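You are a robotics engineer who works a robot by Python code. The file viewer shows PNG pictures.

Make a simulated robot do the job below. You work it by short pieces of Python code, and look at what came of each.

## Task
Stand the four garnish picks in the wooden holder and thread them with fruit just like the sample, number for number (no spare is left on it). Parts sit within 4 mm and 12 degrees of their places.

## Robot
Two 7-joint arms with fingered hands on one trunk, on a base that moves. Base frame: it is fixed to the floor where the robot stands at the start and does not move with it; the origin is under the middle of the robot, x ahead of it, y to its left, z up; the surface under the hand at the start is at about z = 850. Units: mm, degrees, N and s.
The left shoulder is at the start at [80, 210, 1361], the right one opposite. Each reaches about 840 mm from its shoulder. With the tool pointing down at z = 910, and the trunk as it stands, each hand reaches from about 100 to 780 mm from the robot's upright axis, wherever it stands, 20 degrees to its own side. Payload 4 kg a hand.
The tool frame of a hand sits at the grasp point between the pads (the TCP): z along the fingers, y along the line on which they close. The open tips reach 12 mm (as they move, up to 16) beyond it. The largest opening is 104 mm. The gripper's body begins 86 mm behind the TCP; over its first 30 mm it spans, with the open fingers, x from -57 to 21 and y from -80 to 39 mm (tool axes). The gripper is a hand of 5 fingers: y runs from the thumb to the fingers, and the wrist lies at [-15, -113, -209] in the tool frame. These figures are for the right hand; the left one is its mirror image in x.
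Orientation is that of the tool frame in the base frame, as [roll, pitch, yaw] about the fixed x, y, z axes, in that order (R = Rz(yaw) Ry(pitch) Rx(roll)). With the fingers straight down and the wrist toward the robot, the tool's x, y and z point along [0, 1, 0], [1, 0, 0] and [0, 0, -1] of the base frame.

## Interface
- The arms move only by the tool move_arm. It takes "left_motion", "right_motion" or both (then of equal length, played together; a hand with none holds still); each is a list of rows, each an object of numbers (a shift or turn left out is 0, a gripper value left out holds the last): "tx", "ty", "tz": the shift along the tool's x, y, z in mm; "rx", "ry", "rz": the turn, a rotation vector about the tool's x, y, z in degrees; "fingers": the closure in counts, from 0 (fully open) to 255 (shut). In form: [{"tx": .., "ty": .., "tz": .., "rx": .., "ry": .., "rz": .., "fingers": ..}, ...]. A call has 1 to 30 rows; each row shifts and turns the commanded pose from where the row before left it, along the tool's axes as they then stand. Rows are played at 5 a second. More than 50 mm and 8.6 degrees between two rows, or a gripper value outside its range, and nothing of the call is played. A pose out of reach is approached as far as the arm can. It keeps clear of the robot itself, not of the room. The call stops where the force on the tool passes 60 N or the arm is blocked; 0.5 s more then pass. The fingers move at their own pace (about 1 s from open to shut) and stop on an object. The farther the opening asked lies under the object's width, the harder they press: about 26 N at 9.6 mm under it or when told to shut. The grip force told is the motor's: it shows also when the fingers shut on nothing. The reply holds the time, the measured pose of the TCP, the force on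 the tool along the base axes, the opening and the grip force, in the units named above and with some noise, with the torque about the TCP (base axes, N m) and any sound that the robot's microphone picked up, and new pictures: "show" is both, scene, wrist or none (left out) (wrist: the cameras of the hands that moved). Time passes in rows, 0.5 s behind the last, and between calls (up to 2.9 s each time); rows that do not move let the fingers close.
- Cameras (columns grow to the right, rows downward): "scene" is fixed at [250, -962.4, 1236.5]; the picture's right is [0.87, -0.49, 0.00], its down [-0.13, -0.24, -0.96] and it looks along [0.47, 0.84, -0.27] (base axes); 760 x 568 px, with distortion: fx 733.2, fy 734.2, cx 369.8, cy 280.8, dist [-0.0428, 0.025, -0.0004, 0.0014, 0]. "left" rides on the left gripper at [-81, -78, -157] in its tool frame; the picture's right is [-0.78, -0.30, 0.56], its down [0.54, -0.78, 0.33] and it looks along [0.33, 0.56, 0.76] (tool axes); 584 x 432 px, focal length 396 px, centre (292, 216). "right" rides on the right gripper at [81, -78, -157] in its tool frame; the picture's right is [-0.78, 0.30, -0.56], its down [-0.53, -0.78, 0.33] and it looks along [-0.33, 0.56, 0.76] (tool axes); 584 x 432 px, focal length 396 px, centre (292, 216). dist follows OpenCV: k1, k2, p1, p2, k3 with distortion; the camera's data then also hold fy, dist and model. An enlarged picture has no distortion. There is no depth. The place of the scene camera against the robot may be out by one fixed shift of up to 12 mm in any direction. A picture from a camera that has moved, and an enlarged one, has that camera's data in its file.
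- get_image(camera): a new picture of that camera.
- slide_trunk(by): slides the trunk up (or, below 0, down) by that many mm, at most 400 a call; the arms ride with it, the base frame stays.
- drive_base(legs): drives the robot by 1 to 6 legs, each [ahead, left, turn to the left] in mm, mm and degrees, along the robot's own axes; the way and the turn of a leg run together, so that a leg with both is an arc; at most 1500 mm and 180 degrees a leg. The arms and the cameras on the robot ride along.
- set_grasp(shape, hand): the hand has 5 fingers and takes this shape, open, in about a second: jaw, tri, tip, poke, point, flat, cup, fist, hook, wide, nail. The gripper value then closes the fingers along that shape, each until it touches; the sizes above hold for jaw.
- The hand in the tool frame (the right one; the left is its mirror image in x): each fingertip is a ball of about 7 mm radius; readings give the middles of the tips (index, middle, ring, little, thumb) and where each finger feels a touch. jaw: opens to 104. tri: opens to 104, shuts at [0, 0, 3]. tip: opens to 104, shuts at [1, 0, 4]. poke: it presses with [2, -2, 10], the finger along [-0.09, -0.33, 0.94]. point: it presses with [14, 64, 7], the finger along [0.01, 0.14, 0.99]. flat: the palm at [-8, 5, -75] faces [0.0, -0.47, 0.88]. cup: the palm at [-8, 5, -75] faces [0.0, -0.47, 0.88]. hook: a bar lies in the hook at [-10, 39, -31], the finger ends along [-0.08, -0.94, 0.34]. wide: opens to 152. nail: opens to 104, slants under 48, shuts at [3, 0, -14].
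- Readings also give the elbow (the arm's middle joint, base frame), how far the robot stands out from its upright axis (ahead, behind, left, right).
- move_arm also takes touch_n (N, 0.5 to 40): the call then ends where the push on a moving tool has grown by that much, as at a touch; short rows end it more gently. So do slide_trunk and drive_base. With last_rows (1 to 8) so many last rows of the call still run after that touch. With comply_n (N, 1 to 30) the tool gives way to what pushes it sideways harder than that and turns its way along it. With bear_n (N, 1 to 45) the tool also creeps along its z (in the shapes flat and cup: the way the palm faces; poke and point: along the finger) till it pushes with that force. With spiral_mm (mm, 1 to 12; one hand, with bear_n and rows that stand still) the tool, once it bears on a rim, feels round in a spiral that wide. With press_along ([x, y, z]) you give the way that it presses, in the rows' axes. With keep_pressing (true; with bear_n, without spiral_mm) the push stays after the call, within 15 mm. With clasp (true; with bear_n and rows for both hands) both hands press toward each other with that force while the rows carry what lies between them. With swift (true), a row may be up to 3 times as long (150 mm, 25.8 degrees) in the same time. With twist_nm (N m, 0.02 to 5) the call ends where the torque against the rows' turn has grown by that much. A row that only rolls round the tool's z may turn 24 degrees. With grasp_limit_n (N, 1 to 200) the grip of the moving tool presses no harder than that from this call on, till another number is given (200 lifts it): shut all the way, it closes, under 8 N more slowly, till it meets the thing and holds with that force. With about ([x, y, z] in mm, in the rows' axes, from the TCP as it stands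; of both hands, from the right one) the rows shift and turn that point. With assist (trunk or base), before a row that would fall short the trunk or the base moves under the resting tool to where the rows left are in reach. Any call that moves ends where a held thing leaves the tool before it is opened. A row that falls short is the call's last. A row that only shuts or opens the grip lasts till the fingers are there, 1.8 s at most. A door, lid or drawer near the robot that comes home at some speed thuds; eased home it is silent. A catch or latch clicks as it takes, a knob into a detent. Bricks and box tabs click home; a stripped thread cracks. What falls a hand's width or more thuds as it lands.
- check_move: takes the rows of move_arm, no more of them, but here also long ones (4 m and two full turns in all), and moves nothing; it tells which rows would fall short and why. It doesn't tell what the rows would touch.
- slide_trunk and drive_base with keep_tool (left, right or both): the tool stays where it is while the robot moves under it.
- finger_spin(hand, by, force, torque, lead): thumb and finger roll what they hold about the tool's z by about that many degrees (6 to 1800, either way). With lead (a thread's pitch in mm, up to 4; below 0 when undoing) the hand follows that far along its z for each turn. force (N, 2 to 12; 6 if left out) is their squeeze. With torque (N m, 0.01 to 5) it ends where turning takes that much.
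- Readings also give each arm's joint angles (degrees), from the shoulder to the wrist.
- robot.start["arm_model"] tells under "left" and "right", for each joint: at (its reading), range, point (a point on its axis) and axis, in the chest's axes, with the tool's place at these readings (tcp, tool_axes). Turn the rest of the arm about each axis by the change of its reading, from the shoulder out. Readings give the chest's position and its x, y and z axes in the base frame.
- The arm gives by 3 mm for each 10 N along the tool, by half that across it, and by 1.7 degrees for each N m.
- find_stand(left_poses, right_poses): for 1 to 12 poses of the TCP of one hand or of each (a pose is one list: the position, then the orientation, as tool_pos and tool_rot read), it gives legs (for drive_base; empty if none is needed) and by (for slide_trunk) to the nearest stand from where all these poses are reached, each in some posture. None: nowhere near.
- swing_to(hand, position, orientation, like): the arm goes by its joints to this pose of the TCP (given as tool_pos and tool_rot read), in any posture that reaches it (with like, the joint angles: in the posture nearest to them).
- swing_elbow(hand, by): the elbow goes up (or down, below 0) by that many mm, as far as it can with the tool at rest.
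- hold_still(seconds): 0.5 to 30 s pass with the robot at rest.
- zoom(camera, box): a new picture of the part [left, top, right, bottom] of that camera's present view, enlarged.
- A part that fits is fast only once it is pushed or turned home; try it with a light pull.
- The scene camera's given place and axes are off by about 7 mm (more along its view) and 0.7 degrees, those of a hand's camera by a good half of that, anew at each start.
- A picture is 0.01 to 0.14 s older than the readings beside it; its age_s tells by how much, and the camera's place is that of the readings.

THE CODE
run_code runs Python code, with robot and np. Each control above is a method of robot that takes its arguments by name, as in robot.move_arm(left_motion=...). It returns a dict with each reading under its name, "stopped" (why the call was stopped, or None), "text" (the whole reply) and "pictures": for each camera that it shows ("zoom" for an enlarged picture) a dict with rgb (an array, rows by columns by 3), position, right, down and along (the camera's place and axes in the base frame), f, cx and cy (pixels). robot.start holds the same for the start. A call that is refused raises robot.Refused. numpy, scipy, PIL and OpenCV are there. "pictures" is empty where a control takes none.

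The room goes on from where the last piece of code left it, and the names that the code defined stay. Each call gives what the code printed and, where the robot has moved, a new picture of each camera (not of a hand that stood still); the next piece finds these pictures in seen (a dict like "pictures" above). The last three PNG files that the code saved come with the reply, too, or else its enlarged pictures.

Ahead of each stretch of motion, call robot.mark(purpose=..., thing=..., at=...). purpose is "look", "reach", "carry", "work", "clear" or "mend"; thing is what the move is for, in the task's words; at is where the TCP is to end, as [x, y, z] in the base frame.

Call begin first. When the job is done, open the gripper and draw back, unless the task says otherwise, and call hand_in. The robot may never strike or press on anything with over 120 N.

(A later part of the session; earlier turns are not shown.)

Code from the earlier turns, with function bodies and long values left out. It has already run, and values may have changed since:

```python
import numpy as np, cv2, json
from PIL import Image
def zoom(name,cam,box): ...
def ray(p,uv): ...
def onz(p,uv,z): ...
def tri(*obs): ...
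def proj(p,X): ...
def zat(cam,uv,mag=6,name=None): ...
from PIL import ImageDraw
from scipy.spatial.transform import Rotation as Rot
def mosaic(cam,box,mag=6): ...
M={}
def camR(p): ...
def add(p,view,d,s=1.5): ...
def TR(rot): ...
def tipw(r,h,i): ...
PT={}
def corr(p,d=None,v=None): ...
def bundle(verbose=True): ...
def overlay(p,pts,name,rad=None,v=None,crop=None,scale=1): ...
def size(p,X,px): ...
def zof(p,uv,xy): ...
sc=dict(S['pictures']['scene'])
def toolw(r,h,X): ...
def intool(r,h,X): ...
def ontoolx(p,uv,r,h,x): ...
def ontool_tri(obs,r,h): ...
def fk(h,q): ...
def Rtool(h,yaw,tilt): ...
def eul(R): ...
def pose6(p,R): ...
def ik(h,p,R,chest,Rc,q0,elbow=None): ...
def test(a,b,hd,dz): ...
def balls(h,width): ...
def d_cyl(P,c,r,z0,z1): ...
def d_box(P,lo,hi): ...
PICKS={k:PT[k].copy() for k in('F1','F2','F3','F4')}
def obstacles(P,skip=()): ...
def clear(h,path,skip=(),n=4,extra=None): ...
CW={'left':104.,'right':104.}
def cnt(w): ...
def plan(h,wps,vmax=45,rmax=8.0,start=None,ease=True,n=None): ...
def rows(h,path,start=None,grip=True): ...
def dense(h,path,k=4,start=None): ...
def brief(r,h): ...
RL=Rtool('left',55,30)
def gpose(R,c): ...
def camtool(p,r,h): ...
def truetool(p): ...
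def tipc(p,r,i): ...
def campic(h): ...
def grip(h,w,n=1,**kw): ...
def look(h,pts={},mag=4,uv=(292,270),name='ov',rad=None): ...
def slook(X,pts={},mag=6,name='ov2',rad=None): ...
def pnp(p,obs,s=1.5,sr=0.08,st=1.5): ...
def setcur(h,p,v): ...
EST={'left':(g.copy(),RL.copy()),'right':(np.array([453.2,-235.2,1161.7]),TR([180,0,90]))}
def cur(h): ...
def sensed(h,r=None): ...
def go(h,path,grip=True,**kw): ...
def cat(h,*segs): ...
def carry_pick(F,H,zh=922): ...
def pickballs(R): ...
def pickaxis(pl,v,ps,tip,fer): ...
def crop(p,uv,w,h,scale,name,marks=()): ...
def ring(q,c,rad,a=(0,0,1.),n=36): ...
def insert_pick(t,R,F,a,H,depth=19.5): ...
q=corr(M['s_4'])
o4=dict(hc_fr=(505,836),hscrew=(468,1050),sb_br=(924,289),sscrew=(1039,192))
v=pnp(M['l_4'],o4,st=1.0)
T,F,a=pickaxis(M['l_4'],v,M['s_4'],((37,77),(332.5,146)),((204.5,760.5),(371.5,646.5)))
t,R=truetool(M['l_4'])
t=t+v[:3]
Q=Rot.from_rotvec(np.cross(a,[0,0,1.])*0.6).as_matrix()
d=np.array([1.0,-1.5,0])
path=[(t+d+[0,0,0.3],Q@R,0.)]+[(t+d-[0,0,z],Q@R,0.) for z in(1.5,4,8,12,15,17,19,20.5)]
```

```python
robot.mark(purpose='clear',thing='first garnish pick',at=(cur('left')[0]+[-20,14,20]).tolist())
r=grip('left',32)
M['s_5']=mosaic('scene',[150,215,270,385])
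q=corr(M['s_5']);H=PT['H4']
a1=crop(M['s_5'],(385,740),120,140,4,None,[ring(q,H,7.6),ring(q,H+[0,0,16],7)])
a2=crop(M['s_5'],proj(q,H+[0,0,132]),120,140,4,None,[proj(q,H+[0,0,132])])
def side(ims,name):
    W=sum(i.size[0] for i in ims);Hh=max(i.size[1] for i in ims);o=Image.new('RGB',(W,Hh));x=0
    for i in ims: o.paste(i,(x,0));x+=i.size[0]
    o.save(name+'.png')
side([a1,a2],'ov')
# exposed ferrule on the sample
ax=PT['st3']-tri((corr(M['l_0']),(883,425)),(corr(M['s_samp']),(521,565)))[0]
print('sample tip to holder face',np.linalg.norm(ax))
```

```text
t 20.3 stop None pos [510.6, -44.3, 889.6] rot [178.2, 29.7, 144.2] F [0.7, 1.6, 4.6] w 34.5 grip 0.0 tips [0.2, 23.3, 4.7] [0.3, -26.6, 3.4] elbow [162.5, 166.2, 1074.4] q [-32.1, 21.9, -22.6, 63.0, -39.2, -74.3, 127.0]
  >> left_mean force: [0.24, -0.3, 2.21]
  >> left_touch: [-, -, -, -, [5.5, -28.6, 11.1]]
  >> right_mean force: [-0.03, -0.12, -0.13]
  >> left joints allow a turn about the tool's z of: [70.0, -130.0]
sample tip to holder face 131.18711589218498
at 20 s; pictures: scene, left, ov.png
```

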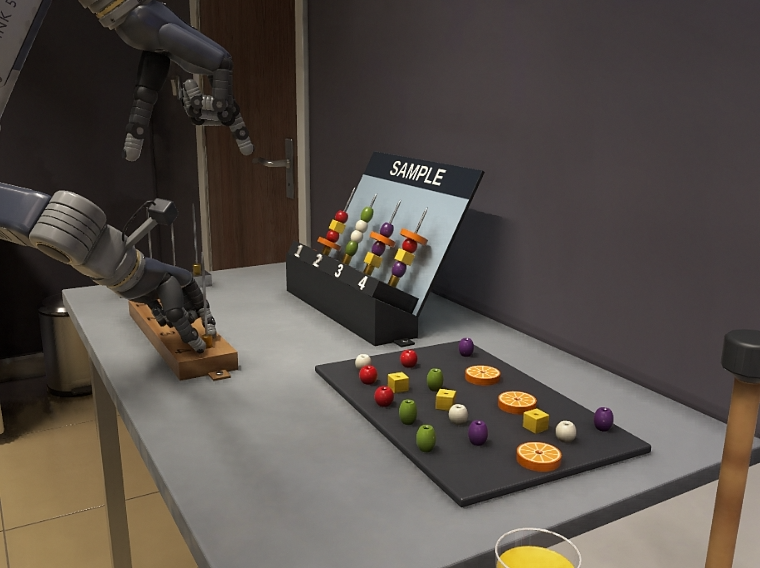

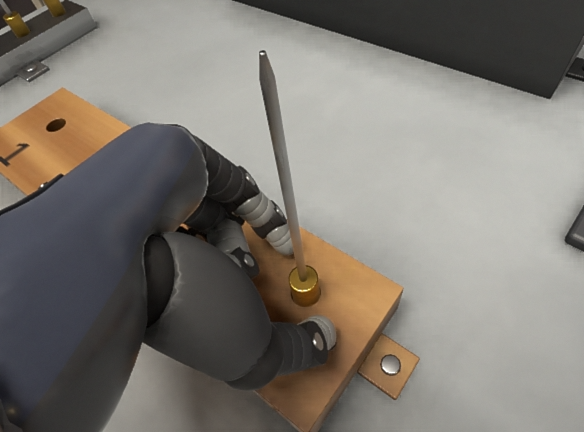

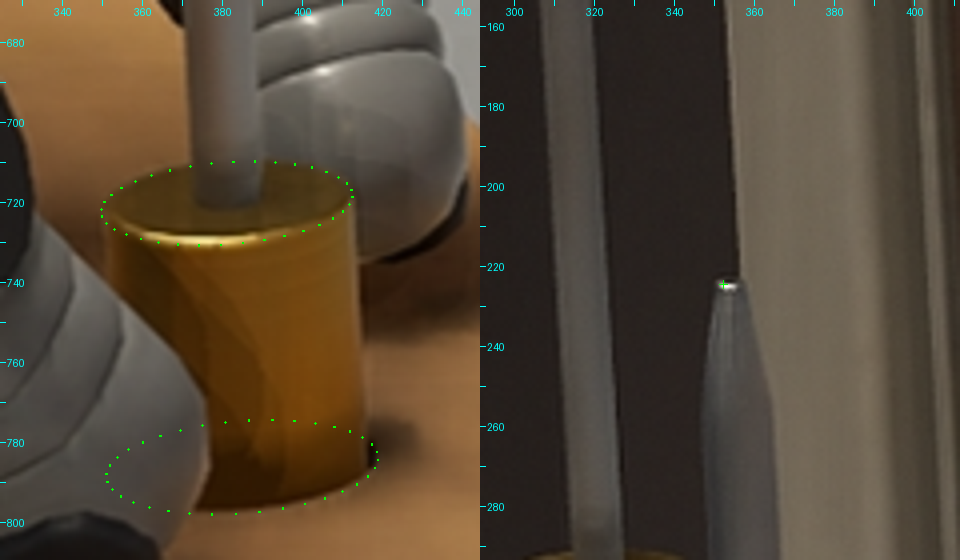

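```python
PICKS['K4']=PT['H4']+[0,0,16]
FT=np.array([-2.7,0,-1.8])  # ferrule top in the tool frame when pinched
def reach_pick(k):
    EST['left']=sensed('left');p0,R0=cur('left');gg=PT[k]-RL@FT+[0,0,1.5];f=np.array([RL[0,2],RL[1,2],0]);f/=np.linalg.norm(f)
    wps=[(p0-f*14+[0,0,12],RL,32),(p0-f*42+[0,12,40],RL,32),(gg-f*62+[0,-22,48],RL,32),(gg-f*22+[0,0,22],RL,32),(gg,RL,32)]
    if k=='F2': pass
    path=plan('left',wps,vmax=42)
    path=path[:-1]+[((path[-2][0]+gg*2)/3,RL,32),(gg,RL,32)]
    print(len(path),clear('left',dense('left',path)[2:],n=6));return path
path=reach_pick('F2')
for p_,_,_ in path: print(p_)
```

```text
15 [(6.3, 'F2f', 51, 1), (6.8, 'stand', 57, 1), (9.2, 'K4f', 0, 1), (11.4, 'F2s', 51, 1), (12.3, 'holder', 0, 1), (13.9, 'K4s', 0, 1)]
[500.2 -35.5 901.6]
[478.4 -12.8 927.8]
[477.3  27.9 931.5]
[477.4  69.1 933. ]
[477.4 110.3 934.1]
[477.5 151.6 934.9]
[477.6 192.8 935.6]
[477.7 234.  936.1]
[477.9 275.2 936.6]
[478.1 316.5 937. ]
[478.7 357.7 937.2]
[506.2 364.  916.4]
[524.8 356.5 896.4]
[528.2 352.9 891.6]
[529.9 351.1 889.3]
at 20 s; pictures: none, as the robot has not moved
```

```python
from scipy.interpolate import BSpline
def flow(h,ctrl,vmax=46,rmax=8.2,acc=17,start=None,acc_end=None):
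    """smooth B-spline over control poses (pos,R,width), timed with speed and acceleration limits"""
    p0,R0=cur(h) if start is None else start[:2];w0=CW[h] if start is None else start[2]
    C=[np.r_[p0,0,0,0,w0]];Rl=R0;wl=w0
    for p,R,w in ctrl:
        Rl=Rl if R is None else R;wl=wl if w is None else w
        C.append(np.r_[p,np.degrees(Rot.from_matrix(Rl@R0.T).as_rotvec()),wl])
    C=np.array(C);k=min(3,len(C)-1);kn=np.r_[[0]*k,np.linspace(0,1,len(C)-k+1),[1]*k];B=BSpline(kn,C,k)
    u=np.linspace(0,1,1500);X=B(u);Y=np.c_[X[:,:3],X[:,3:6]*vmax/rmax]
    dY=np.diff(Y,axis=0);ds=np.maximum(np.maximum(np.linalg.norm(dY[:,:3],axis=1),np.linalg.norm(dY[:,3:],axis=1)),1e-9);s=np.r_[0,np.cumsum(ds)]
    tg=dY/ds[:,None];kap=np.r_[0,np.linalg.norm(np.diff(tg[:,:3],axis=0),axis=1)/((ds[1:]+ds[:-1])/2),0]
    v=np.minimum(vmax,np.sqrt(acc*1.2/np.maximum(kap,1e-9)));v[0]=0;v[-1]=0
    for i in range(1,len(v)): v[i]=min(v[i],np.sqrt(v[i-1]**2+2*acc*ds[i-1]))
    for i in range(len(v)-2,-1,-1): v[i]=min(v[i],np.sqrt(v[i+1]**2+2*(acc_end or acc*.7)*ds[i]))
    t=np.r_[0,np.cumsum(2*ds/np.maximum(v[1:]+v[:-1],1e-6))];N=max(1,int(np.ceil(t[-1])))
    out=[]
    for x in B(np.interp(np.arange(1,N+1)*t[-1]/N,t,u)): out.append((x[:3],Rot.from_rotvec(np.radians(x[3:6])).as_matrix()@R0,float(x[6])))
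    return out
fL=np.array([RL[0,2],RL[1,2],0]);fL/=np.linalg.norm(fL)
def reach_pick(k):
    EST['left']=sensed('left');p0,R0=cur('left');gg=PT[k]-RL@FT+[0,0,1.5]
    path=flow('left',[(p0-fL*16+[0,0,14],RL,32),(p0-fL*50+[0,10,45],RL,32),(gg-fL*62+[0,-70,55],RL,32),(gg-fL*42+[0,0,40],RL,32),(gg-fL*10+[0,0,12],RL,32),(gg,RL,32)])
    c=clear('left',dense('left',path)[3:],n=6);print(len(path),c);return path,c
path,c=reach_pick('F2')
assert c[0][0]>3
robot.mark(purpose='reach',thing='second garnish pick',at=path[-1][0].tolist())
r=go('left',path)
def ferrule_look(k):
    p=zat('left',(300,275),4)[0];t,R=sensed('left');tt,RR=truetool(p)
    q=corr(p,v=np.r_[t-tt,0,0,0]);X=PT[k]
    crop(p,proj(q,X),260,260,2,'ov',[ring(q,X,7),proj(q,X)]);print('pred',proj(q,X));return p,q,t,R
p,q,t,R=ferrule_look('F2')
```

```text
15 [(6.8, 'F2f', 56, 1), (6.8, 'stand', 56, 1), (6.9, 'K4f', 0, 1), (8.2, 'holder', 0, 1), (12.0, 'K4s', 0, 1), (12.1, 'F2s', 54, 1)]
t 24.4 stop None pos [529.9, 350.6, 887.7] rot [-179.8, 29.7, 145.3] F [0.3, 1.0, -0.2] w 30.9 grip 0.0 tips [-0.5, 24.4, 4.3] [0.2, -23.9, 3.3] elbow [89.0, 203.4, 1060.6] q [5.8, 5.7, 17.8, 81.2, 0.2, -40.6, 40.9]
  >> left joints allow a turn about the tool's z of: [170.0, -160.0]
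  sensed [529.6 351.6 888. ] err [-0.2  0.5 -1.3] [0.06, 0.31, 0.16]
pred [289.8 219.2]
at 24 s; pictures: scene, left, ov.png
```

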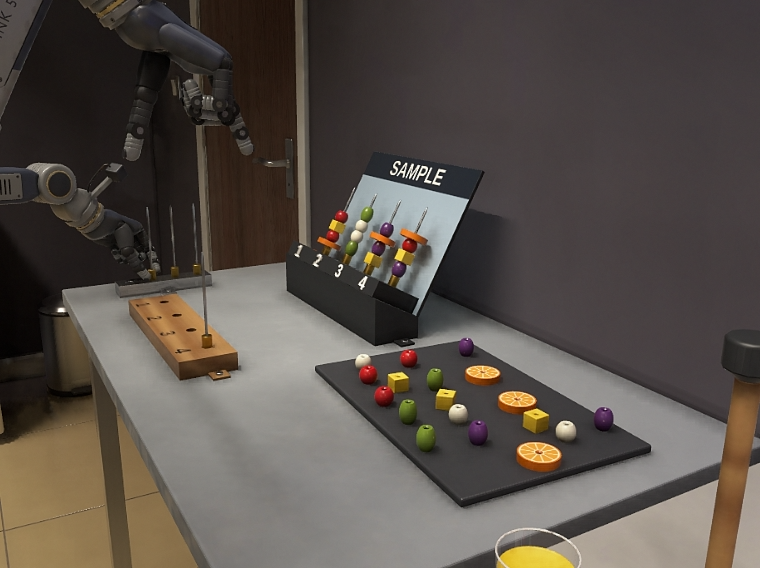

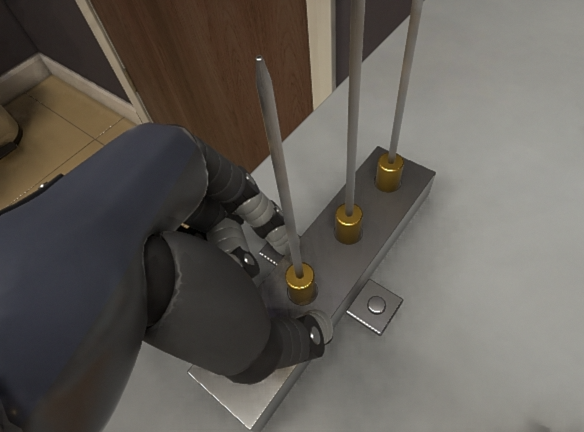

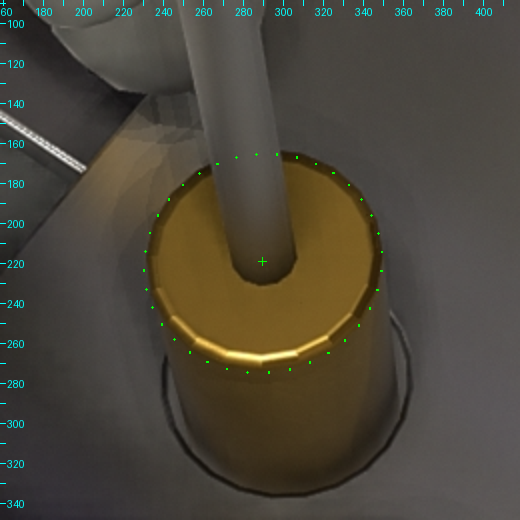

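```python
def take_pick(k,H,name,hn,corr_=np.zeros(3)):
    t,R=sensed('left');EST['left']=(t,R)
    r=go('left',[(t+corr_,R,20)],grasp_limit_n=15) if np.linalg.norm(corr_)>0.6 else None
    r=grip('left',0,grasp_limit_n=15)
    assert 12<r['left_gripper_width']<17 and r['left_finger_force']>10
    PICKS.pop(k);p0,R=cur('left');off=-RL@FT;e=np.array([H[0],H[1],876+34+9.])+off
    path=flow('left',[(p0+[0,0,14],RL,0),(p0+[0,0,32],RL,0),(p0+[-2,-10,56],RL,0),(p0*.4+e*.6+[0,0,38],RL,0),(e+[0,8,22],RL,0),(e+[0,0,6],RL,0),(e,RL,0)],acc=14,acc_end=8)
    c=clear('left',[(a,b,14) for a,b,c in dense('left',path)][9:],extra=pickballs(RL));print(len(path),c,[np.round(x[0]-p0,1).tolist() for x in path[:4]])
    assert c[0][0]>2
    robot.mark(purpose='carry',thing=name+' garnish pick to hole %d'%hn,at=[e[0],e[1],889.])
    return go('left',path,grip=False)
def hold_views(H):
    pl=mosaic('left',[230,20,584,432],3);ps=zat('scene',proj(corr(sc),H+[0,0,82]),3.6)[0]
    ps=mosaic('scene',[*(proj(corr(sc),H)+[-60,-140]),*(proj(corr(sc),H)+[60,20])])
    return pl,ps
def montage(items,name,w=90,scale=3):
    ims=[]
    for p,uv,lab,marks in items:
        im=crop(p,uv,w,w,scale,None,marks);ImageDraw.Draw(im).text((30,w*scale-14),lab,fill='yellow');ims.append(im)
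    n=len(ims);c=min(n,4);o=Image.new('RGB',(c*w*scale,((n+c-1)//c)*w*scale))
    for i,im in enumerate(ims): o.paste(im,((i%c)*w*scale,(i//c)*w*scale))
    o.save(name+'.png')
def inside(p,uv,m=15): return m<uv[0]<p['rgb'].shape[1]-m and m<uv[1]<p['rgb'].shape[0]-m
r=take_pick('F2',PT['H3'],'second',3)
pl,ps=hold_views(PT['H3'])
def show_hold(pl,ps,H):
    t,R=sensed('left');F=t+R@FT;T=F+[0,0,116];q=corr(pl);s=corr(ps)
    it=[(pl,(95,75),'tip',[]),(pl,(204,763),'fer',[]),(ps,proj(s,T),'tip',[]),(ps,proj(s,F-[0,0,36]),'bottom',[ring(s,H,7.6)])]
    for k in('hc_fr','hscrew','sb_br','sb_tr','hc_fl','sb_bl','sb_tl'):
        u=proj(q,PT[k])
        if inside(pl,u): it.append((pl,u,k,[u]));print(k,u)
    for k in PICKS:
        if k[0]=='K' and inside(pl,proj(q,PICKS[k])): u=proj(q,PICKS[k]);it.append((pl,u,k,[u,ring(q,PICKS[k],7)]));print(k,u)
    montage(it,'ov',w=100)
show_hold(pl,ps,PT['H3'])
```

```text
t 25.9 stop None pos [529.6, 350.4, 887.3] rot [-179.8, 29.7, 145.1] F [-0.6, 0.5, -0.1] w 9.1 grip 15.3 tips [-3.9, 11.0, 4.5] [-0.2, -11.8, 2.6] elbow [89.0, 203.4, 1060.6] q [5.8, 5.6, 17.8, 81.2, 0.2, -40.7, 40.9]
  >> left_mean force: [-0.04, 0.24, 0.19]
  >> left_touch: [[-3.1, 7.0, 4.5], -, -, -, [-1.3, -7.4, 3.0]]
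  >> right_mean force: [-0.11, 0.08, 0.04]
  >> left joints allow a turn about the tool's z of: [170.0, -160.0]
Traceback (most recent call last):
  File "code33", line 24, in <module>
    r=take_pick('F2',PT['H3'],'second',3)
  File "code33", line 5, in take_pick
    assert 12<r['left_gripper_width']<17 and r['left_finger_force']>10
           ^^^^^^^^^^^^^^^^^^^^^^^^^^^^^^^^^^^^^^^^^^^^^^^^^^^^^^^^^^^
AssertionError
at 26 s; pictures: scene, left
```

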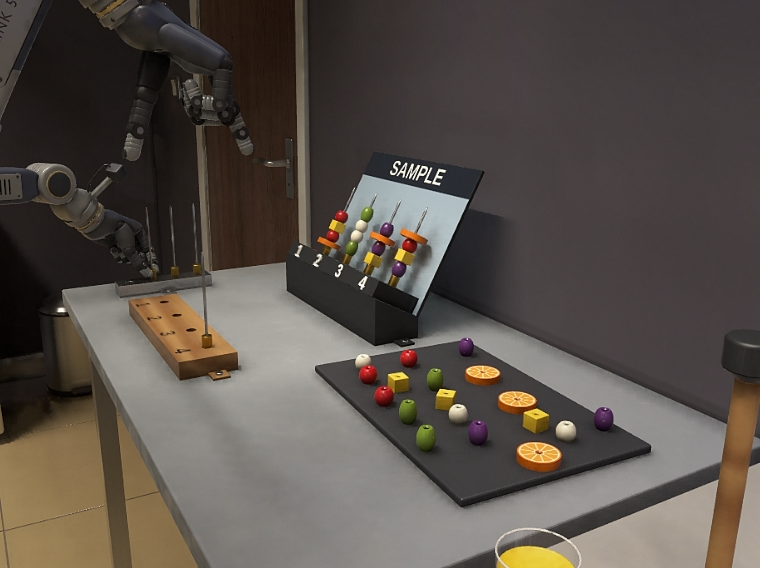

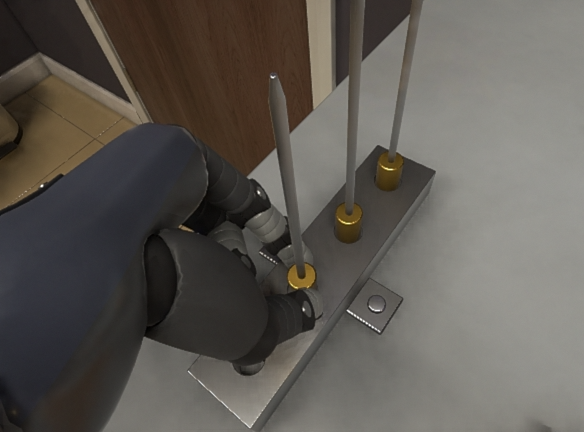

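```python
p=look('left',{'F2':PT['F2']},mag=5,uv=(295,275))
s=slook(PT['F2']+[0,0,55],{'F2':PT['F2'],'T2':PT['T2']})
```

```text
at 26 s; pictures: ov.png, ov2.png
```

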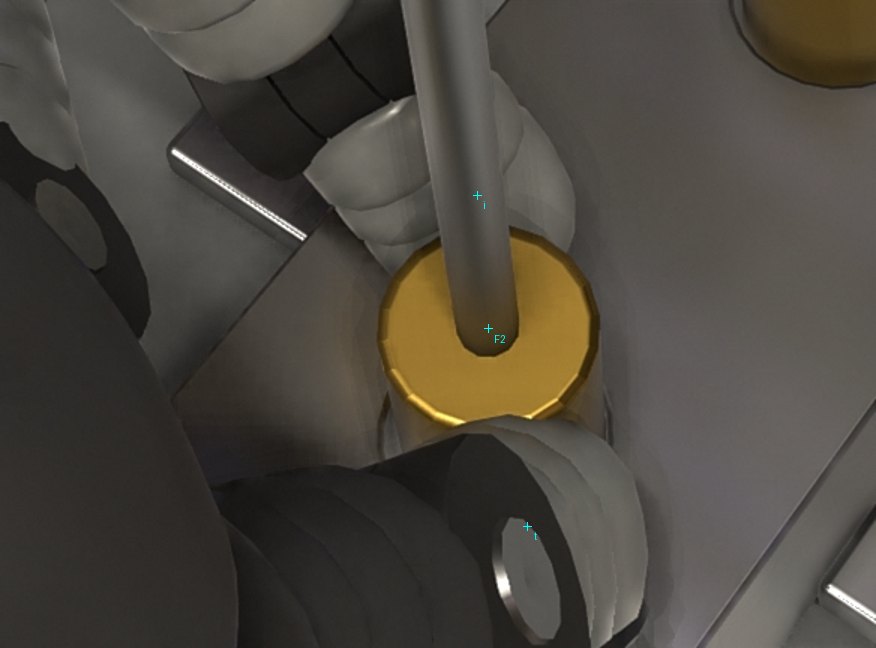

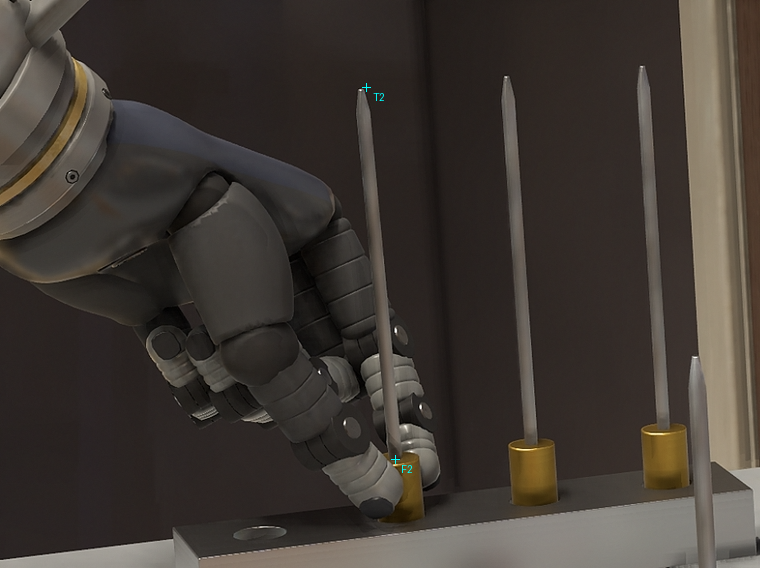

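```python
def carry_pick(k,H,name,hn):
    PICKS.pop(k);p0,R=cur('left');off=-RL@FT;e=np.array([H[0],H[1],876+34+9.])+off
    path=flow('left',[(p0+[0,0,14],RL,0),(p0+[0,0,32],RL,0),(p0+[-2,-10,56],RL,0),(p0*.4+e*.6+[0,0,38],RL,0),(e+[0,8,22],RL,0),(e+[0,0,6],RL,0),(e,RL,0)],acc=14,acc_end=8)
    c=clear('left',[(a,b,14) for a,b,c in dense('left',path)][9:],extra=pickballs(RL));print(len(path),c,[np.round(x[0]-p0,1).tolist() for x in path[:4]])
    assert c[0][0]>2
    robot.mark(purpose='carry',thing=name+' garnish pick to hole %d'%hn,at=[e[0],e[1],889.])
    return go('left',path,grip=False)
def show_hold(pl,ps,H):
    t,R=sensed('left');F=t+R@FT;T=F+[0,0,116];q=corr(pl);s=corr(ps)
    def top_of_pick():
        return None
    it=[(pl,(110,95),'tip',[]),(pl,(208,765),'fer',[]),(ps,proj(s,T),'tip',[]),(ps,proj(s,F),'fer',[]),(ps,proj(s,F-[0,0,38]),'bottom',[ring(s,H,7.6)])]
    for k in('hc_fr','hscrew','sb_br','sb_tr','hc_fl','sb_bl','sb_tl'):
        u=proj(q,PT[k])
        if inside(pl,u): it.append((pl,u,k,[u]));print(k,u)
    for k in PICKS:
        if k[0]=='K' and inside(pl,proj(q,PICKS[k])): u=proj(q,PICKS[k]);it.append((pl,u,k,[u,ring(q,PICKS[k],7)]));print(k,u)
    montage(it,'ov',w=130,scale=2)
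r=carry_pick('F2',PT['H3'],'second',3)
pl,ps=hold_views(PT['H3']);show_hold(pl,ps,PT['H3'])
```

```text
14 [(3.7, 'holder', 46, 99), (12.4, 'stand', 0, 99), (25.6, 'F3s', 3, 0), (27.2, 'F3f', 0, 99)] [[-0.0, -0.0, 6.5], [-0.1, -0.7, 25.3], [-1.0, -6.3, 41.3], [-2.5, -26.3, 49.9]]
t 29.2 stop None pos [508.3, 29.2, 916.7] rot [180.0, 30.1, 144.7] F [-0.6, -0.4, -1.0] w 9.5 grip 15.3 tips [-3.9, 11.0, 4.5] [-4.0, -12.3, 3.7] elbow [115.1, 197.8, 1063.3] q [-28.0, 10.6, -11.6, 81.2, -39.8, -70.4, 111.4]
  >> left_touch: [[-4.1, 7.3, 3.8], -, -, -, [-4.4, -7.7, 3.4]]
  >> left joints allow a turn about the tool's z of: [50.0, -180.0]
  sensed [508.1  31.  917.2] err [-2.6 -1.8  1.1] [0.0, -0.07, -0.24]
hc_fr [ 930.9 1116.3]
sb_bl [167.3  43.4]
K4 [ 642.2 1103.4]
at 29 s; pictures: scene, left, ov.png
```

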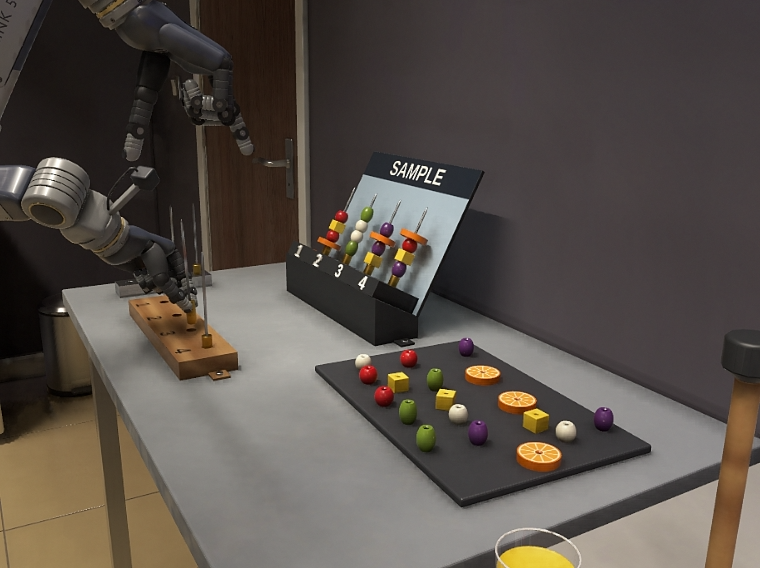

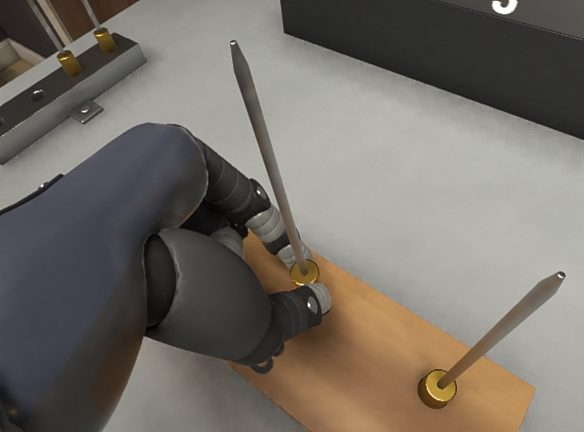

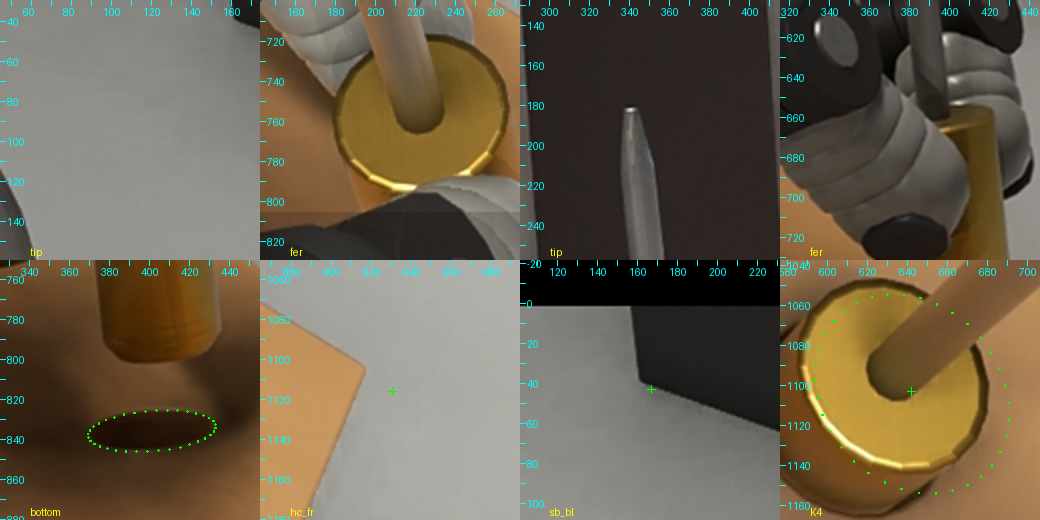

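```python
def tipfind(p,uv,rad=40):
    """bright glint at a pick's tip near uv"""
    x0,y0=max(0,int(uv[0]-rad)),max(0,int(uv[1]-rad));g=p['rgb'][y0:y0+2*rad,x0:x0+2*rad].astype(float).mean(2);g=cv2.GaussianBlur(g,(0,0),1.5)
    y,x=np.unravel_index(np.argmax(g),g.shape);return np.array([x0+x,y0+y],float)
pl2=mosaic('left',[0,0,330,160],3)
PT['K4']=PICKS['K4'].copy()
q=corr(pl2)
it=[(pl2,(700,130),'tip',[])]+[(pl2,proj(q,PT[k]),k,[proj(q,PT[k])]) for k in('stscrew','sc_c','F4')]
montage(it,'ov',w=100,scale=3)
print(pl['cx'],pl['cy'],pl2['cx'],pl2['cy'],pl['f'],pl2['f'])
```

```text
186.0 587.9 875.9 647.9 1187.0 1187.0
at 29 s; pictures: ov.png
```

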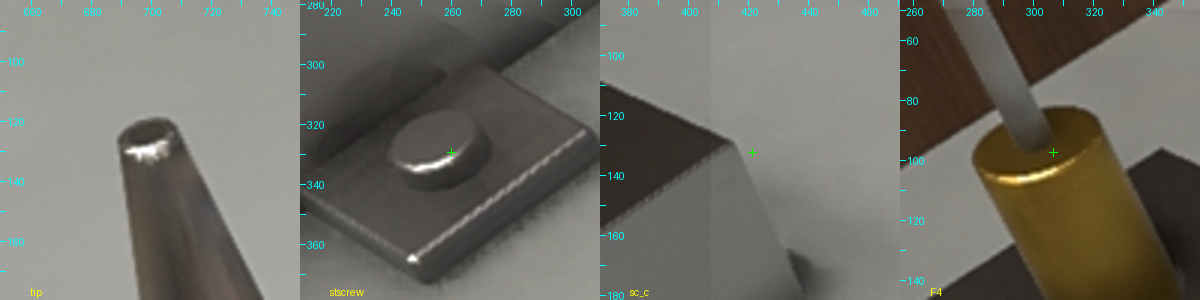

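```python
def conv(a,uv,b): return (np.array(uv,float)-[a['cx'],a['cy']])*b['f']/a['f']+[b['cx'],b['cy']]
ob=dict(hc_fr=(918,1105),sb_bl=(161,39),K4=(634.5,1094),stscrew=conv(pl2,(254.5,326),pl),sc_c=conv(pl2,(415,129),pl),F4=conv(pl2,(301,95),pl))
v=pnp(pl,ob,st=1.5)
T,F,a=pickaxis(pl,v,ps,(conv(pl2,(699,125),pl),(340.5,182)),((222.5,756),(393,661)))
print(F-a*34,proj(corr(ps),F-a*34),PT['H3'])
t,R=truetool(pl);t=t+v[:3];print('tool',t,'ferrule top in tool',R.T@(F-t))
```

```text
pnp [-0.24, -1.55, -0.24, -0.06, 0.03, -0.11] res [1.9, 0.9, 0.6, 1.1, -2.4, -0.8, 0.1, 0.0, 0.5, 0.2, -0.1, -0.9]
tip [ 508.7   37.3 1037.5] [0.2, 0.2] ferrule top [511.4  28.3 921.8] [0.16, 0.16] len 116.0 lean deg [-1.3  4.4]
[512.2  25.7 887.9] [407.2 797.2] [511.9  32.  876.1]
tool [507.6  31.3 917.4] ferrule top in tool [-6.4 -0.2 -1.4]
at 29 s; pictures: none, as the robot has not moved
```

```python
def align_pick(t,R,F,a,H,z=879.5,n=3):
    EST['left']=(t.copy(),R.copy());B=F-a*34;path=[]
    for k in {1:[1],2:[.65,1],3:[.4,.85,1]}[n]:
        Q=Rot.from_rotvec(np.cross(a,[0,0,1.])*k).as_matrix();b=B*(1-k)+np.array([H[0],H[1],z])*k;path.append((b+Q@(t-B),Q@R,0.))
    return go('left',path,grip=False)
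r=align_pick(t,R,F,a,PT['H3'])
def hold_views(H):
    pl=mosaic('left',[190,10,584,432],3)
    ps=mosaic('scene',[*(proj(corr(sc),H)+[-60,-140]),*(proj(corr(sc),H)+[60,20])])
    return pl,ps
def show_hold(pl,ps,H,tipuv=None,FTv=None):
    t,R=sensed('left');F=t+R@(FT if FTv is None else FTv);T=F+[0,0,116];q=corr(pl);s=corr(ps)
    nat=lambda uv:(np.array(uv)-[292,216])*pl['f']/395.7+[pl['cx'],pl['cy']]
    if tipuv is None:
        g=pl['rgb'].astype(float).mean(2);tipuv=(255,50)
    it=[(pl,nat(tipuv),'tip',[]),(pl,proj(q,F),'fer',[]),(ps,proj(s,T),'tip',[]),(ps,proj(s,F),'fer',[]),(ps,proj(s,F-[0,0,35]),'bottom',[ring(s,H,7.6)])]
    for k in('hc_fr','hscrew','sb_br','sb_tr','hc_fl','sb_bl','sb_tl','stscrew','sc_c'):
        u=proj(q,PT[k])
        if inside(pl,u): it.append((pl,u,k,[u]));print(k,u)
    for k in PICKS:
        if inside(pl,proj(q,PICKS[k])): u=proj(q,PICKS[k]);it.append((pl,u,k,[u,ring(q,PICKS[k],7)]));print(k,u)
    montage(it,'ov',w=130,scale=2)
pl,ps=hold_views(PT['H3']);show_hold(pl,ps,PT['H3'],(233,42),np.array([-6.4,-.2,-1.4]))
```

```text
t 30.2 stop None pos [508.5, 32.3, 907.4] rot [176.9, 26.3, 143.2] F [-0.7, 0.3, -0.2] w 9.5 grip 15.0 tips [-3.9, 11.0, 4.5] [-4.0, -12.3, 3.7] elbow [121.6, 192.5, 1061.1] q [-28.8, 12.5, -12.2, 77.7, -41.6, -72.8, 110.8]
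  >> left_touch: [[-4.4, 6.5, 5.1], -, -, -, [-3.4, -6.3, 3.1]]
  >> left joints allow a turn about the tool's z of: [60.0, -160.0]
  sensed [508.5  32.6 907.6] err [ 0.5 -2.7 -1.9] [-0.11, 0.1, -0.1]
hc_fr [1123.4 1129. ]
sb_bl [297.7  74.2]
K4 [ 793.4 1117. ]
at 30 s; pictures: scene, left, ov.png
```

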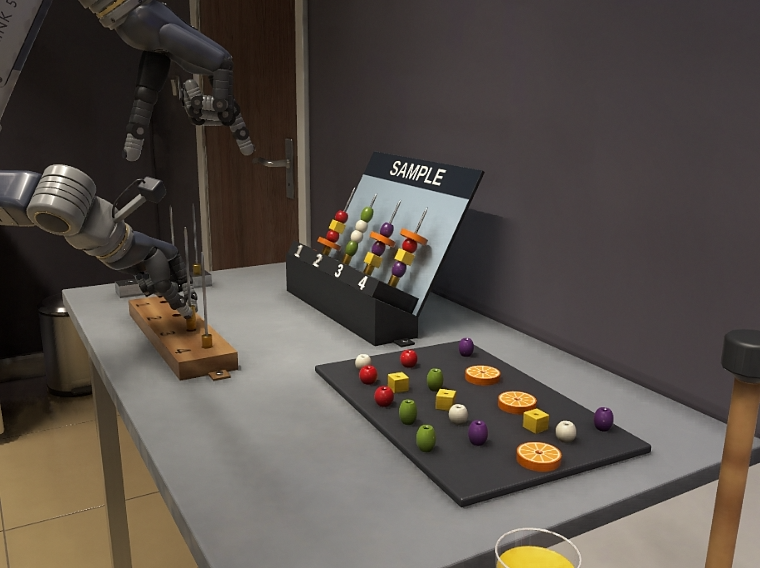

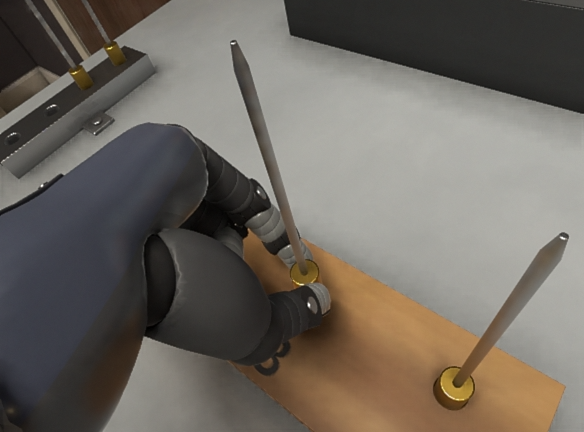

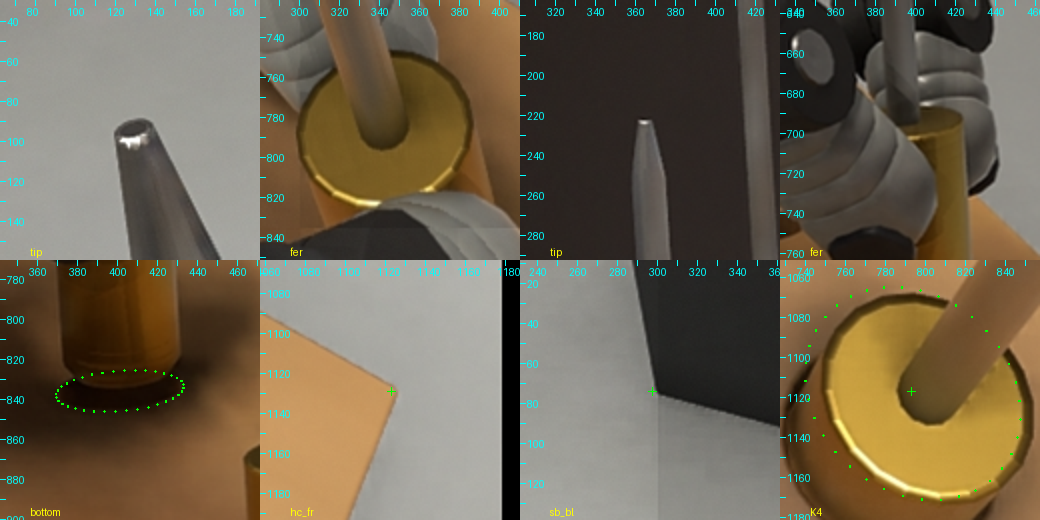

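```python
v=pnp(pl,dict(hc_fr=(1128.5,1134),sb_bl=(299,75),K4=(802,1119)),st=1.5)
T,F,a=pickaxis(pl,v,ps,((129,95),(365,223)),((342.5,786),(395,694)))
print(F-a*34,proj(corr(ps),F-a*34),PT['H3'])
t,R=truetool(pl);t=t+v[:3];print('tool',t,'ferrule top in tool',R.T@(F-t))
```

```text
pnp [-0.22, 1.02, 0.36, -0.02, -0.01, -0.02] res [1.3, -1.8, 0.9, 0.3, -1.9, 1.4]
tip [ 512.    30.5 1028.6] [0.21, 0.21] ferrule top [512.   30.5 912.8] [0.1, 0.1] len 115.7 lean deg [-0. -0.]
[512.   30.5 878.8] [403.1 827.1] [511.9  32.  876.1]
tool [508.4  33.8 908.1] ferrule top in tool [-6.5 -0.4 -2.1]
at 30 s; pictures: none, as the robot has not moved
```

```python
def lower_pick(t,R,F,a,H,gain=1.):
    EST['left']=(t.copy(),R.copy());B=F-a*34;d=np.r_[(H-B)[:2]*gain,0]
    path=[(t+d-[0,0,max(0,B[2]-878.5)],R,0.)]+[(t+d+[0,0,z-B[2]],R,0.) for z in(876,873,869,865,862,859.5,858,857)]
    return go('left',path,grip=False,touch_n=6)
r=lower_pick(t,R,F,a,PT['H3'])
def seat_look(H):
    ps=zat('scene',proj(corr(sc),H+[0,0,20]),6)[0];q=corr(ps)
    crop(ps,proj(q,H+[0,0,12]),200,160,3,'ov',[ring(q,H,7.6),ring(q,H+[0,0,16],7)])
seat_look(PT['H3'])
```

```text
t 32.3 stop None pos [509.3, 33.7, 888.5] rot [177.0, 26.5, 143.3] F [0.2, -0.1, 2.9] w 8.0 grip 15.2 tips [-3.9, 11.0, 4.5] [-3.2, -12.3, 2.5] elbow [122.9, 194.0, 1062.7] q [-28.6, 12.1, -12.2, 74.3, -42.5, -69.7, 113.5]
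  >> left_touch: [[-3.9, 6.7, 3.8], -, -, -, [-2.9, -8.8, 4.1]]
  >> left joints allow a turn about the tool's z of: [50.0, -160.0]
  sensed [509.   34.8 888.1] err [ 0.8 -0.6  1.8] [-0.15, -0.11, -0.04]
at 32 s; pictures: scene, left, ov.png
```

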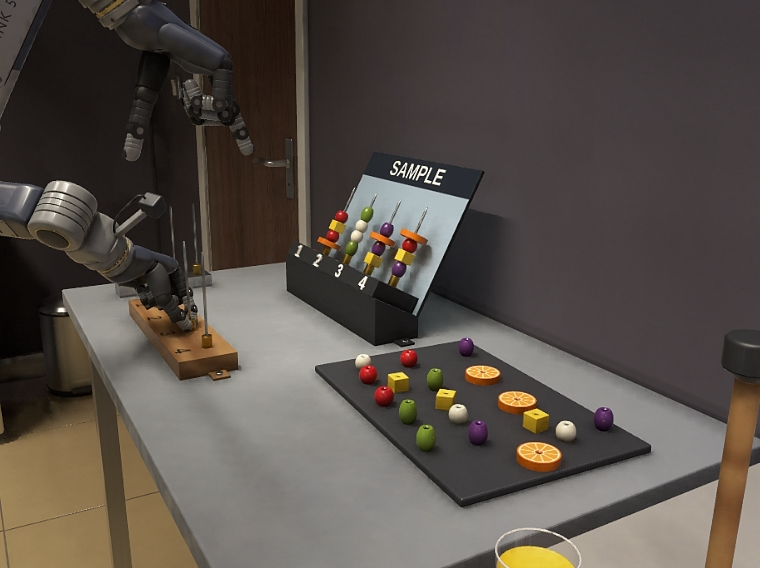

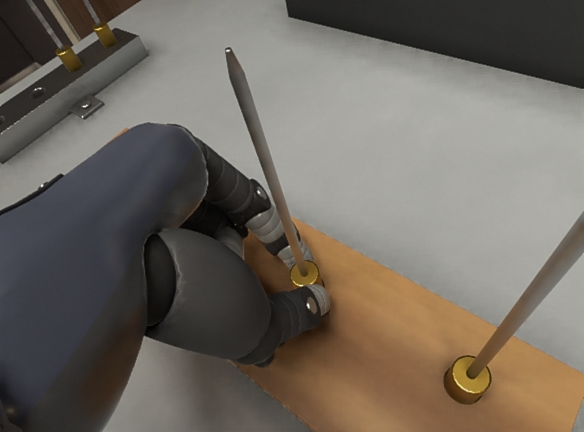

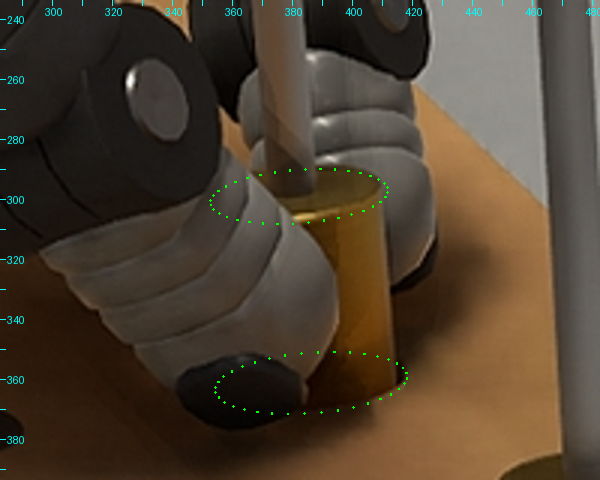

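```python
def release_pick(name):
    t,R=cur('left');robot.mark(purpose='clear',thing=name+' garnish pick',at=(t-fL*16+[0,0,14]).tolist())
    return go('left',[(t+[0,0,.5],R,22),(t+[0,0,1.5],R,32),(t+[0,0,3],R,32)])
r=release_pick('second');PICKS['K3']=PT['H3']+[0,0,16];PT['K3']=PICKS['K3'].copy()
assert r['left_gripper_width']>26
path,c=reach_pick('F3')
assert c[0][0]>3
robot.mark(purpose='reach',thing='third garnish pick',at=path[-1][0].tolist())
r=go('left',path)
p,q,t,R=ferrule_look('F3')
```

```text
t 34.4 stop None pos [508.7, 35.2, 891.6] rot [177.1, 26.4, 143.5] F [1.2, 0.4, 5.6] w 33.5 grip 0.0 tips [0.1, 23.1, 4.2] [1.5, -27.2, 2.4] elbow [122.9, 194.0, 1062.7] q [-28.5, 12.0, -12.1, 75.0, -42.3, -70.2, 113.0]
  >> left_touch: [-, -, -, -, [7.6, -30.3, 10.0]]
  >> left joints allow a turn about the tool's z of: [50.0, -160.0]
  sensed [508.4  36.7 891.2] err [0.2 1.4 1.9] [-0.17, -0.01, 0.14]
13 [(6.8, 'F3f', 47, 1), (6.8, 'stand', 48, 1), (8.4, 'K3f', 0, 1), (9.4, 'holder', 0, 1), (12.1, 'F3s', 46, 1), (13.5, 'K3s', 0, 1)]
t 37.4 stop None pos [573.4, 351.2, 888.9] rot [179.9, 30.0, 144.8] F [-0.6, 0.3, 0.2] w 30.5 grip 0.1 tips [0.1, 23.1, 4.2] [0.1, -24.0, 3.1] elbow [130.8, 208.4, 1065.6] q [4.3, 13.5, 19.3, 72.9, -2.7, -39.4, 41.3]
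  >> left joints allow a turn about the tool's z of: [120.0, -130.0]
  sensed [573.2 351.6 888.4] err [ 1.4  0.6 -0.8] [0.08, -0.04, -0.14]
pred [281.7 231.3]
at 37 s; pictures: scene, left, ov.png
```

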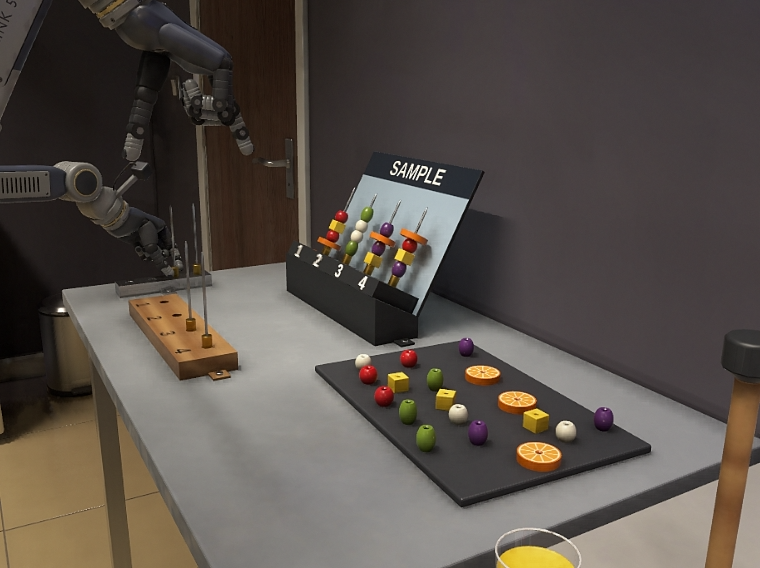

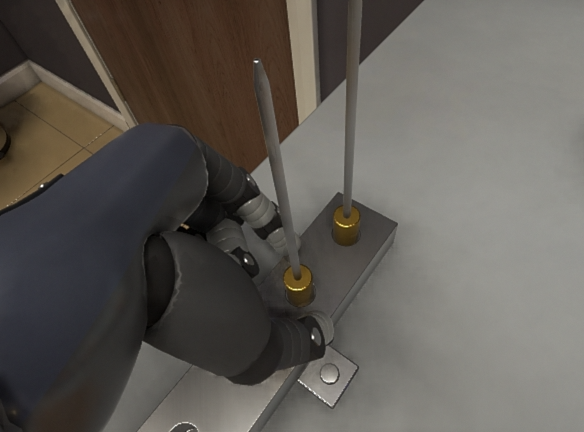

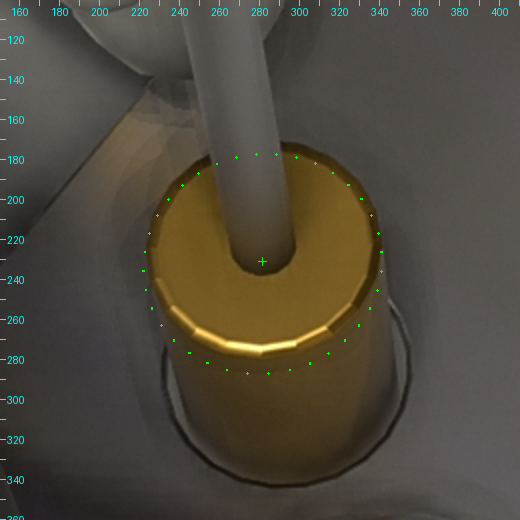

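```python
EST['left']=(t,R)
r=go('left',[(t+[-.4,-.3,-.3],R,22),(t+[-.4,-.3,-.3],R,18)],grasp_limit_n=10)
r=grip('left',0,grasp_limit_n=10)
assert r['left_finger_force']>7 and 7<r['left_gripper_width']<18
r=carry_pick('F3',PT['H2'],'third',2)
pl,ps=hold_views(PT['H2']);show_hold(pl,ps,PT['H2'],(250,48),np.array([-4,0,-1.6]))
```

```text
t 39.4 stop stopped in row 2 (left hand): the held thing left the tool; the commanded pose is now the measured one pos [571.1, 349.8, 887.6] rot [-180.0, 29.9, 144.8] F [0.5, 0.2, 0.5] w 15.8 grip 0.1 tips [-0.7, 17.4, 3.8] [0.0, -17.8, 2.9] elbow [130.8, 208.4, 1065.6] q [4.2, 13.4, 19.3, 73.0, -2.9, -39.3, 41.7]
  >> left joints allow a turn about the tool's z of: [120.0, -130.0]
  >> stopped in row 2 (left hand): the held thing left the tool; the commanded pose is now the measured one
  sensed [572.2 350.5 888.2] err [-0.6 -0.8  0.1] [-0.01, 0.02, -0.03]
t 40.5 stop None pos [571.0, 349.9, 887.3] rot [-180.0, 29.9, 144.8] F [-0.3, 0.6, -0.3] w 7.6 grip 10.5 tips [-0.6, 10.9, 4.7] [0.3, -12.3, 2.6] elbow [131.6, 206.3, 1065.1] q [4.1, 13.4, 19.3, 73.0, -2.9, -39.3, 41.7]
  >> left_mean force: [0.02, 0.48, 0.14]
  >> left_touch: [[-1.2, 7.4, 4.2], -, -, -, [-0.9, -7.3, 2.6]]
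  >> right_mean force: [0.13, 0.04, 0.01]
  >> left joints allow a turn about the tool's z of: [120.0, -130.0]
12 [(3.7, 'holder', 38, 99), (14.4, 'stand', 0, 99), (25.4, 'F4s', 0, 0), (27.2, 'F4f', 0, 99)] [[-0.0, -0.0, 6.9], [-0.2, -0.9, 26.9], [-1.7, -7.7, 43.3], [-7.3, -29.9, 51.7]]
t 43.3 stop None pos [510.8, 110.9, 914.4] rot [179.9, 29.9, 144.8] F [-0.3, -0.1, 0.4] w 8.1 grip 10.2 tips [-0.6, 10.9, 4.7] [-1.0, -11.1, 2.1] elbow [75.1, 213.8, 1060.6] q [-24.8, 3.0, -0.4, 88.5, -36.7, -61.4, 99.5]
  >> left_touch: [[-0.3, 6.5, 4.5], -, -, -, [-0.5, -7.2, 3.0]]
  >> left joints allow a turn about the tool's z of: [40.0, -200.0]
  sensed [511.  110.6 914.6] err [ 0.3 -0.1 -1.5] [0.1, 0.0, -0.17]
hc_fl [ 19.8 519.8]
sb_bl [467.1 136.7]
K3 [ 753.6 1147.2]
at 43 s; pictures: scene, left, ov.png
```

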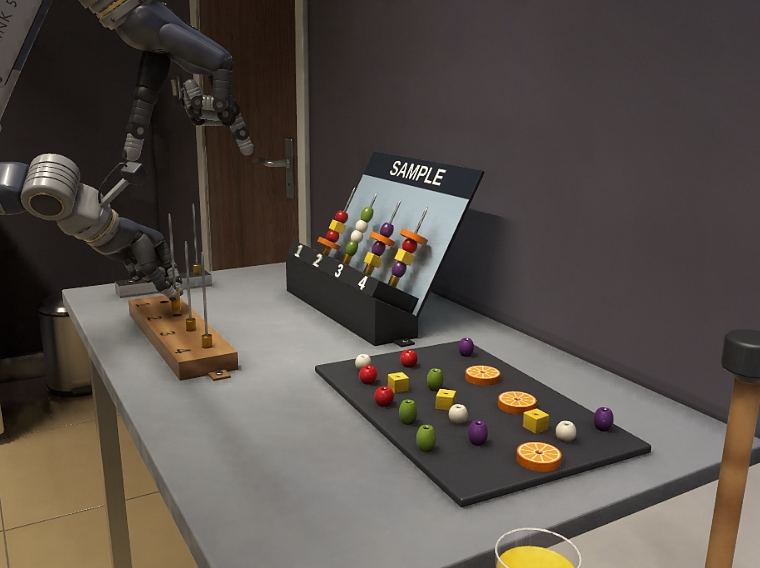

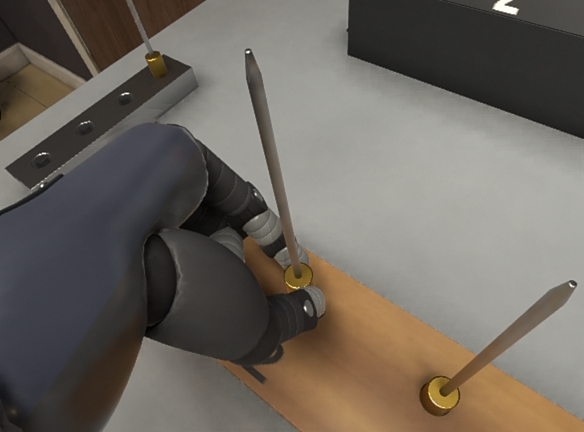

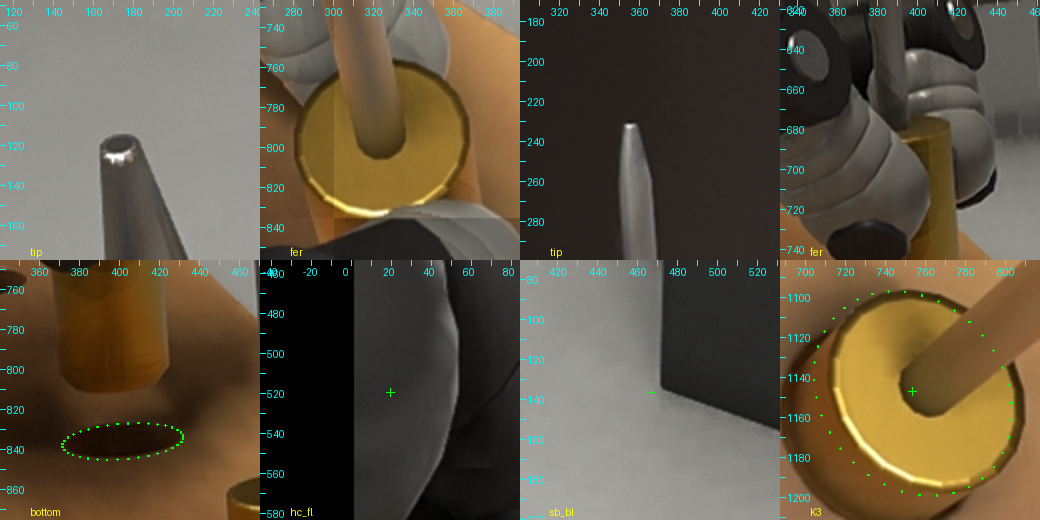

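```python
v=pnp(pl,dict(sb_bl=(471.5,134),K3=(761,1147)),st=1.0,s=2.)
T,F,a=pickaxis(pl,v,ps,((169,121),(355.5,231.5)),((324,795),(388.5,682)))
print(F-a*34,proj(corr(ps),F-a*34),PT['H2'])
t,R=truetool(pl);t=t+v[:3];print('tool',t,'ferrule top in tool',R.T@(F-t))
```

```text
pnp [-0.43, 0.73, -0.49, 0.01, 0.03, 0.03] res [-0.9, 0.8, -0.0, -0.2]
tip [ 511.1  112.4 1034.3] [0.39, 0.39] ferrule top [511.5 110.1 917.9] [0.23, 0.23] len 116.5 lean deg [-0.2  1.1]
[511.6 109.5 883.9] [399.2 808.3] [511.9 109.9 876.1]
tool [510.8 111.  914.2] ferrule top in tool [-2.7 -0.3 -2.6]
at 43 s; pictures: none, as the robot has not moved
```

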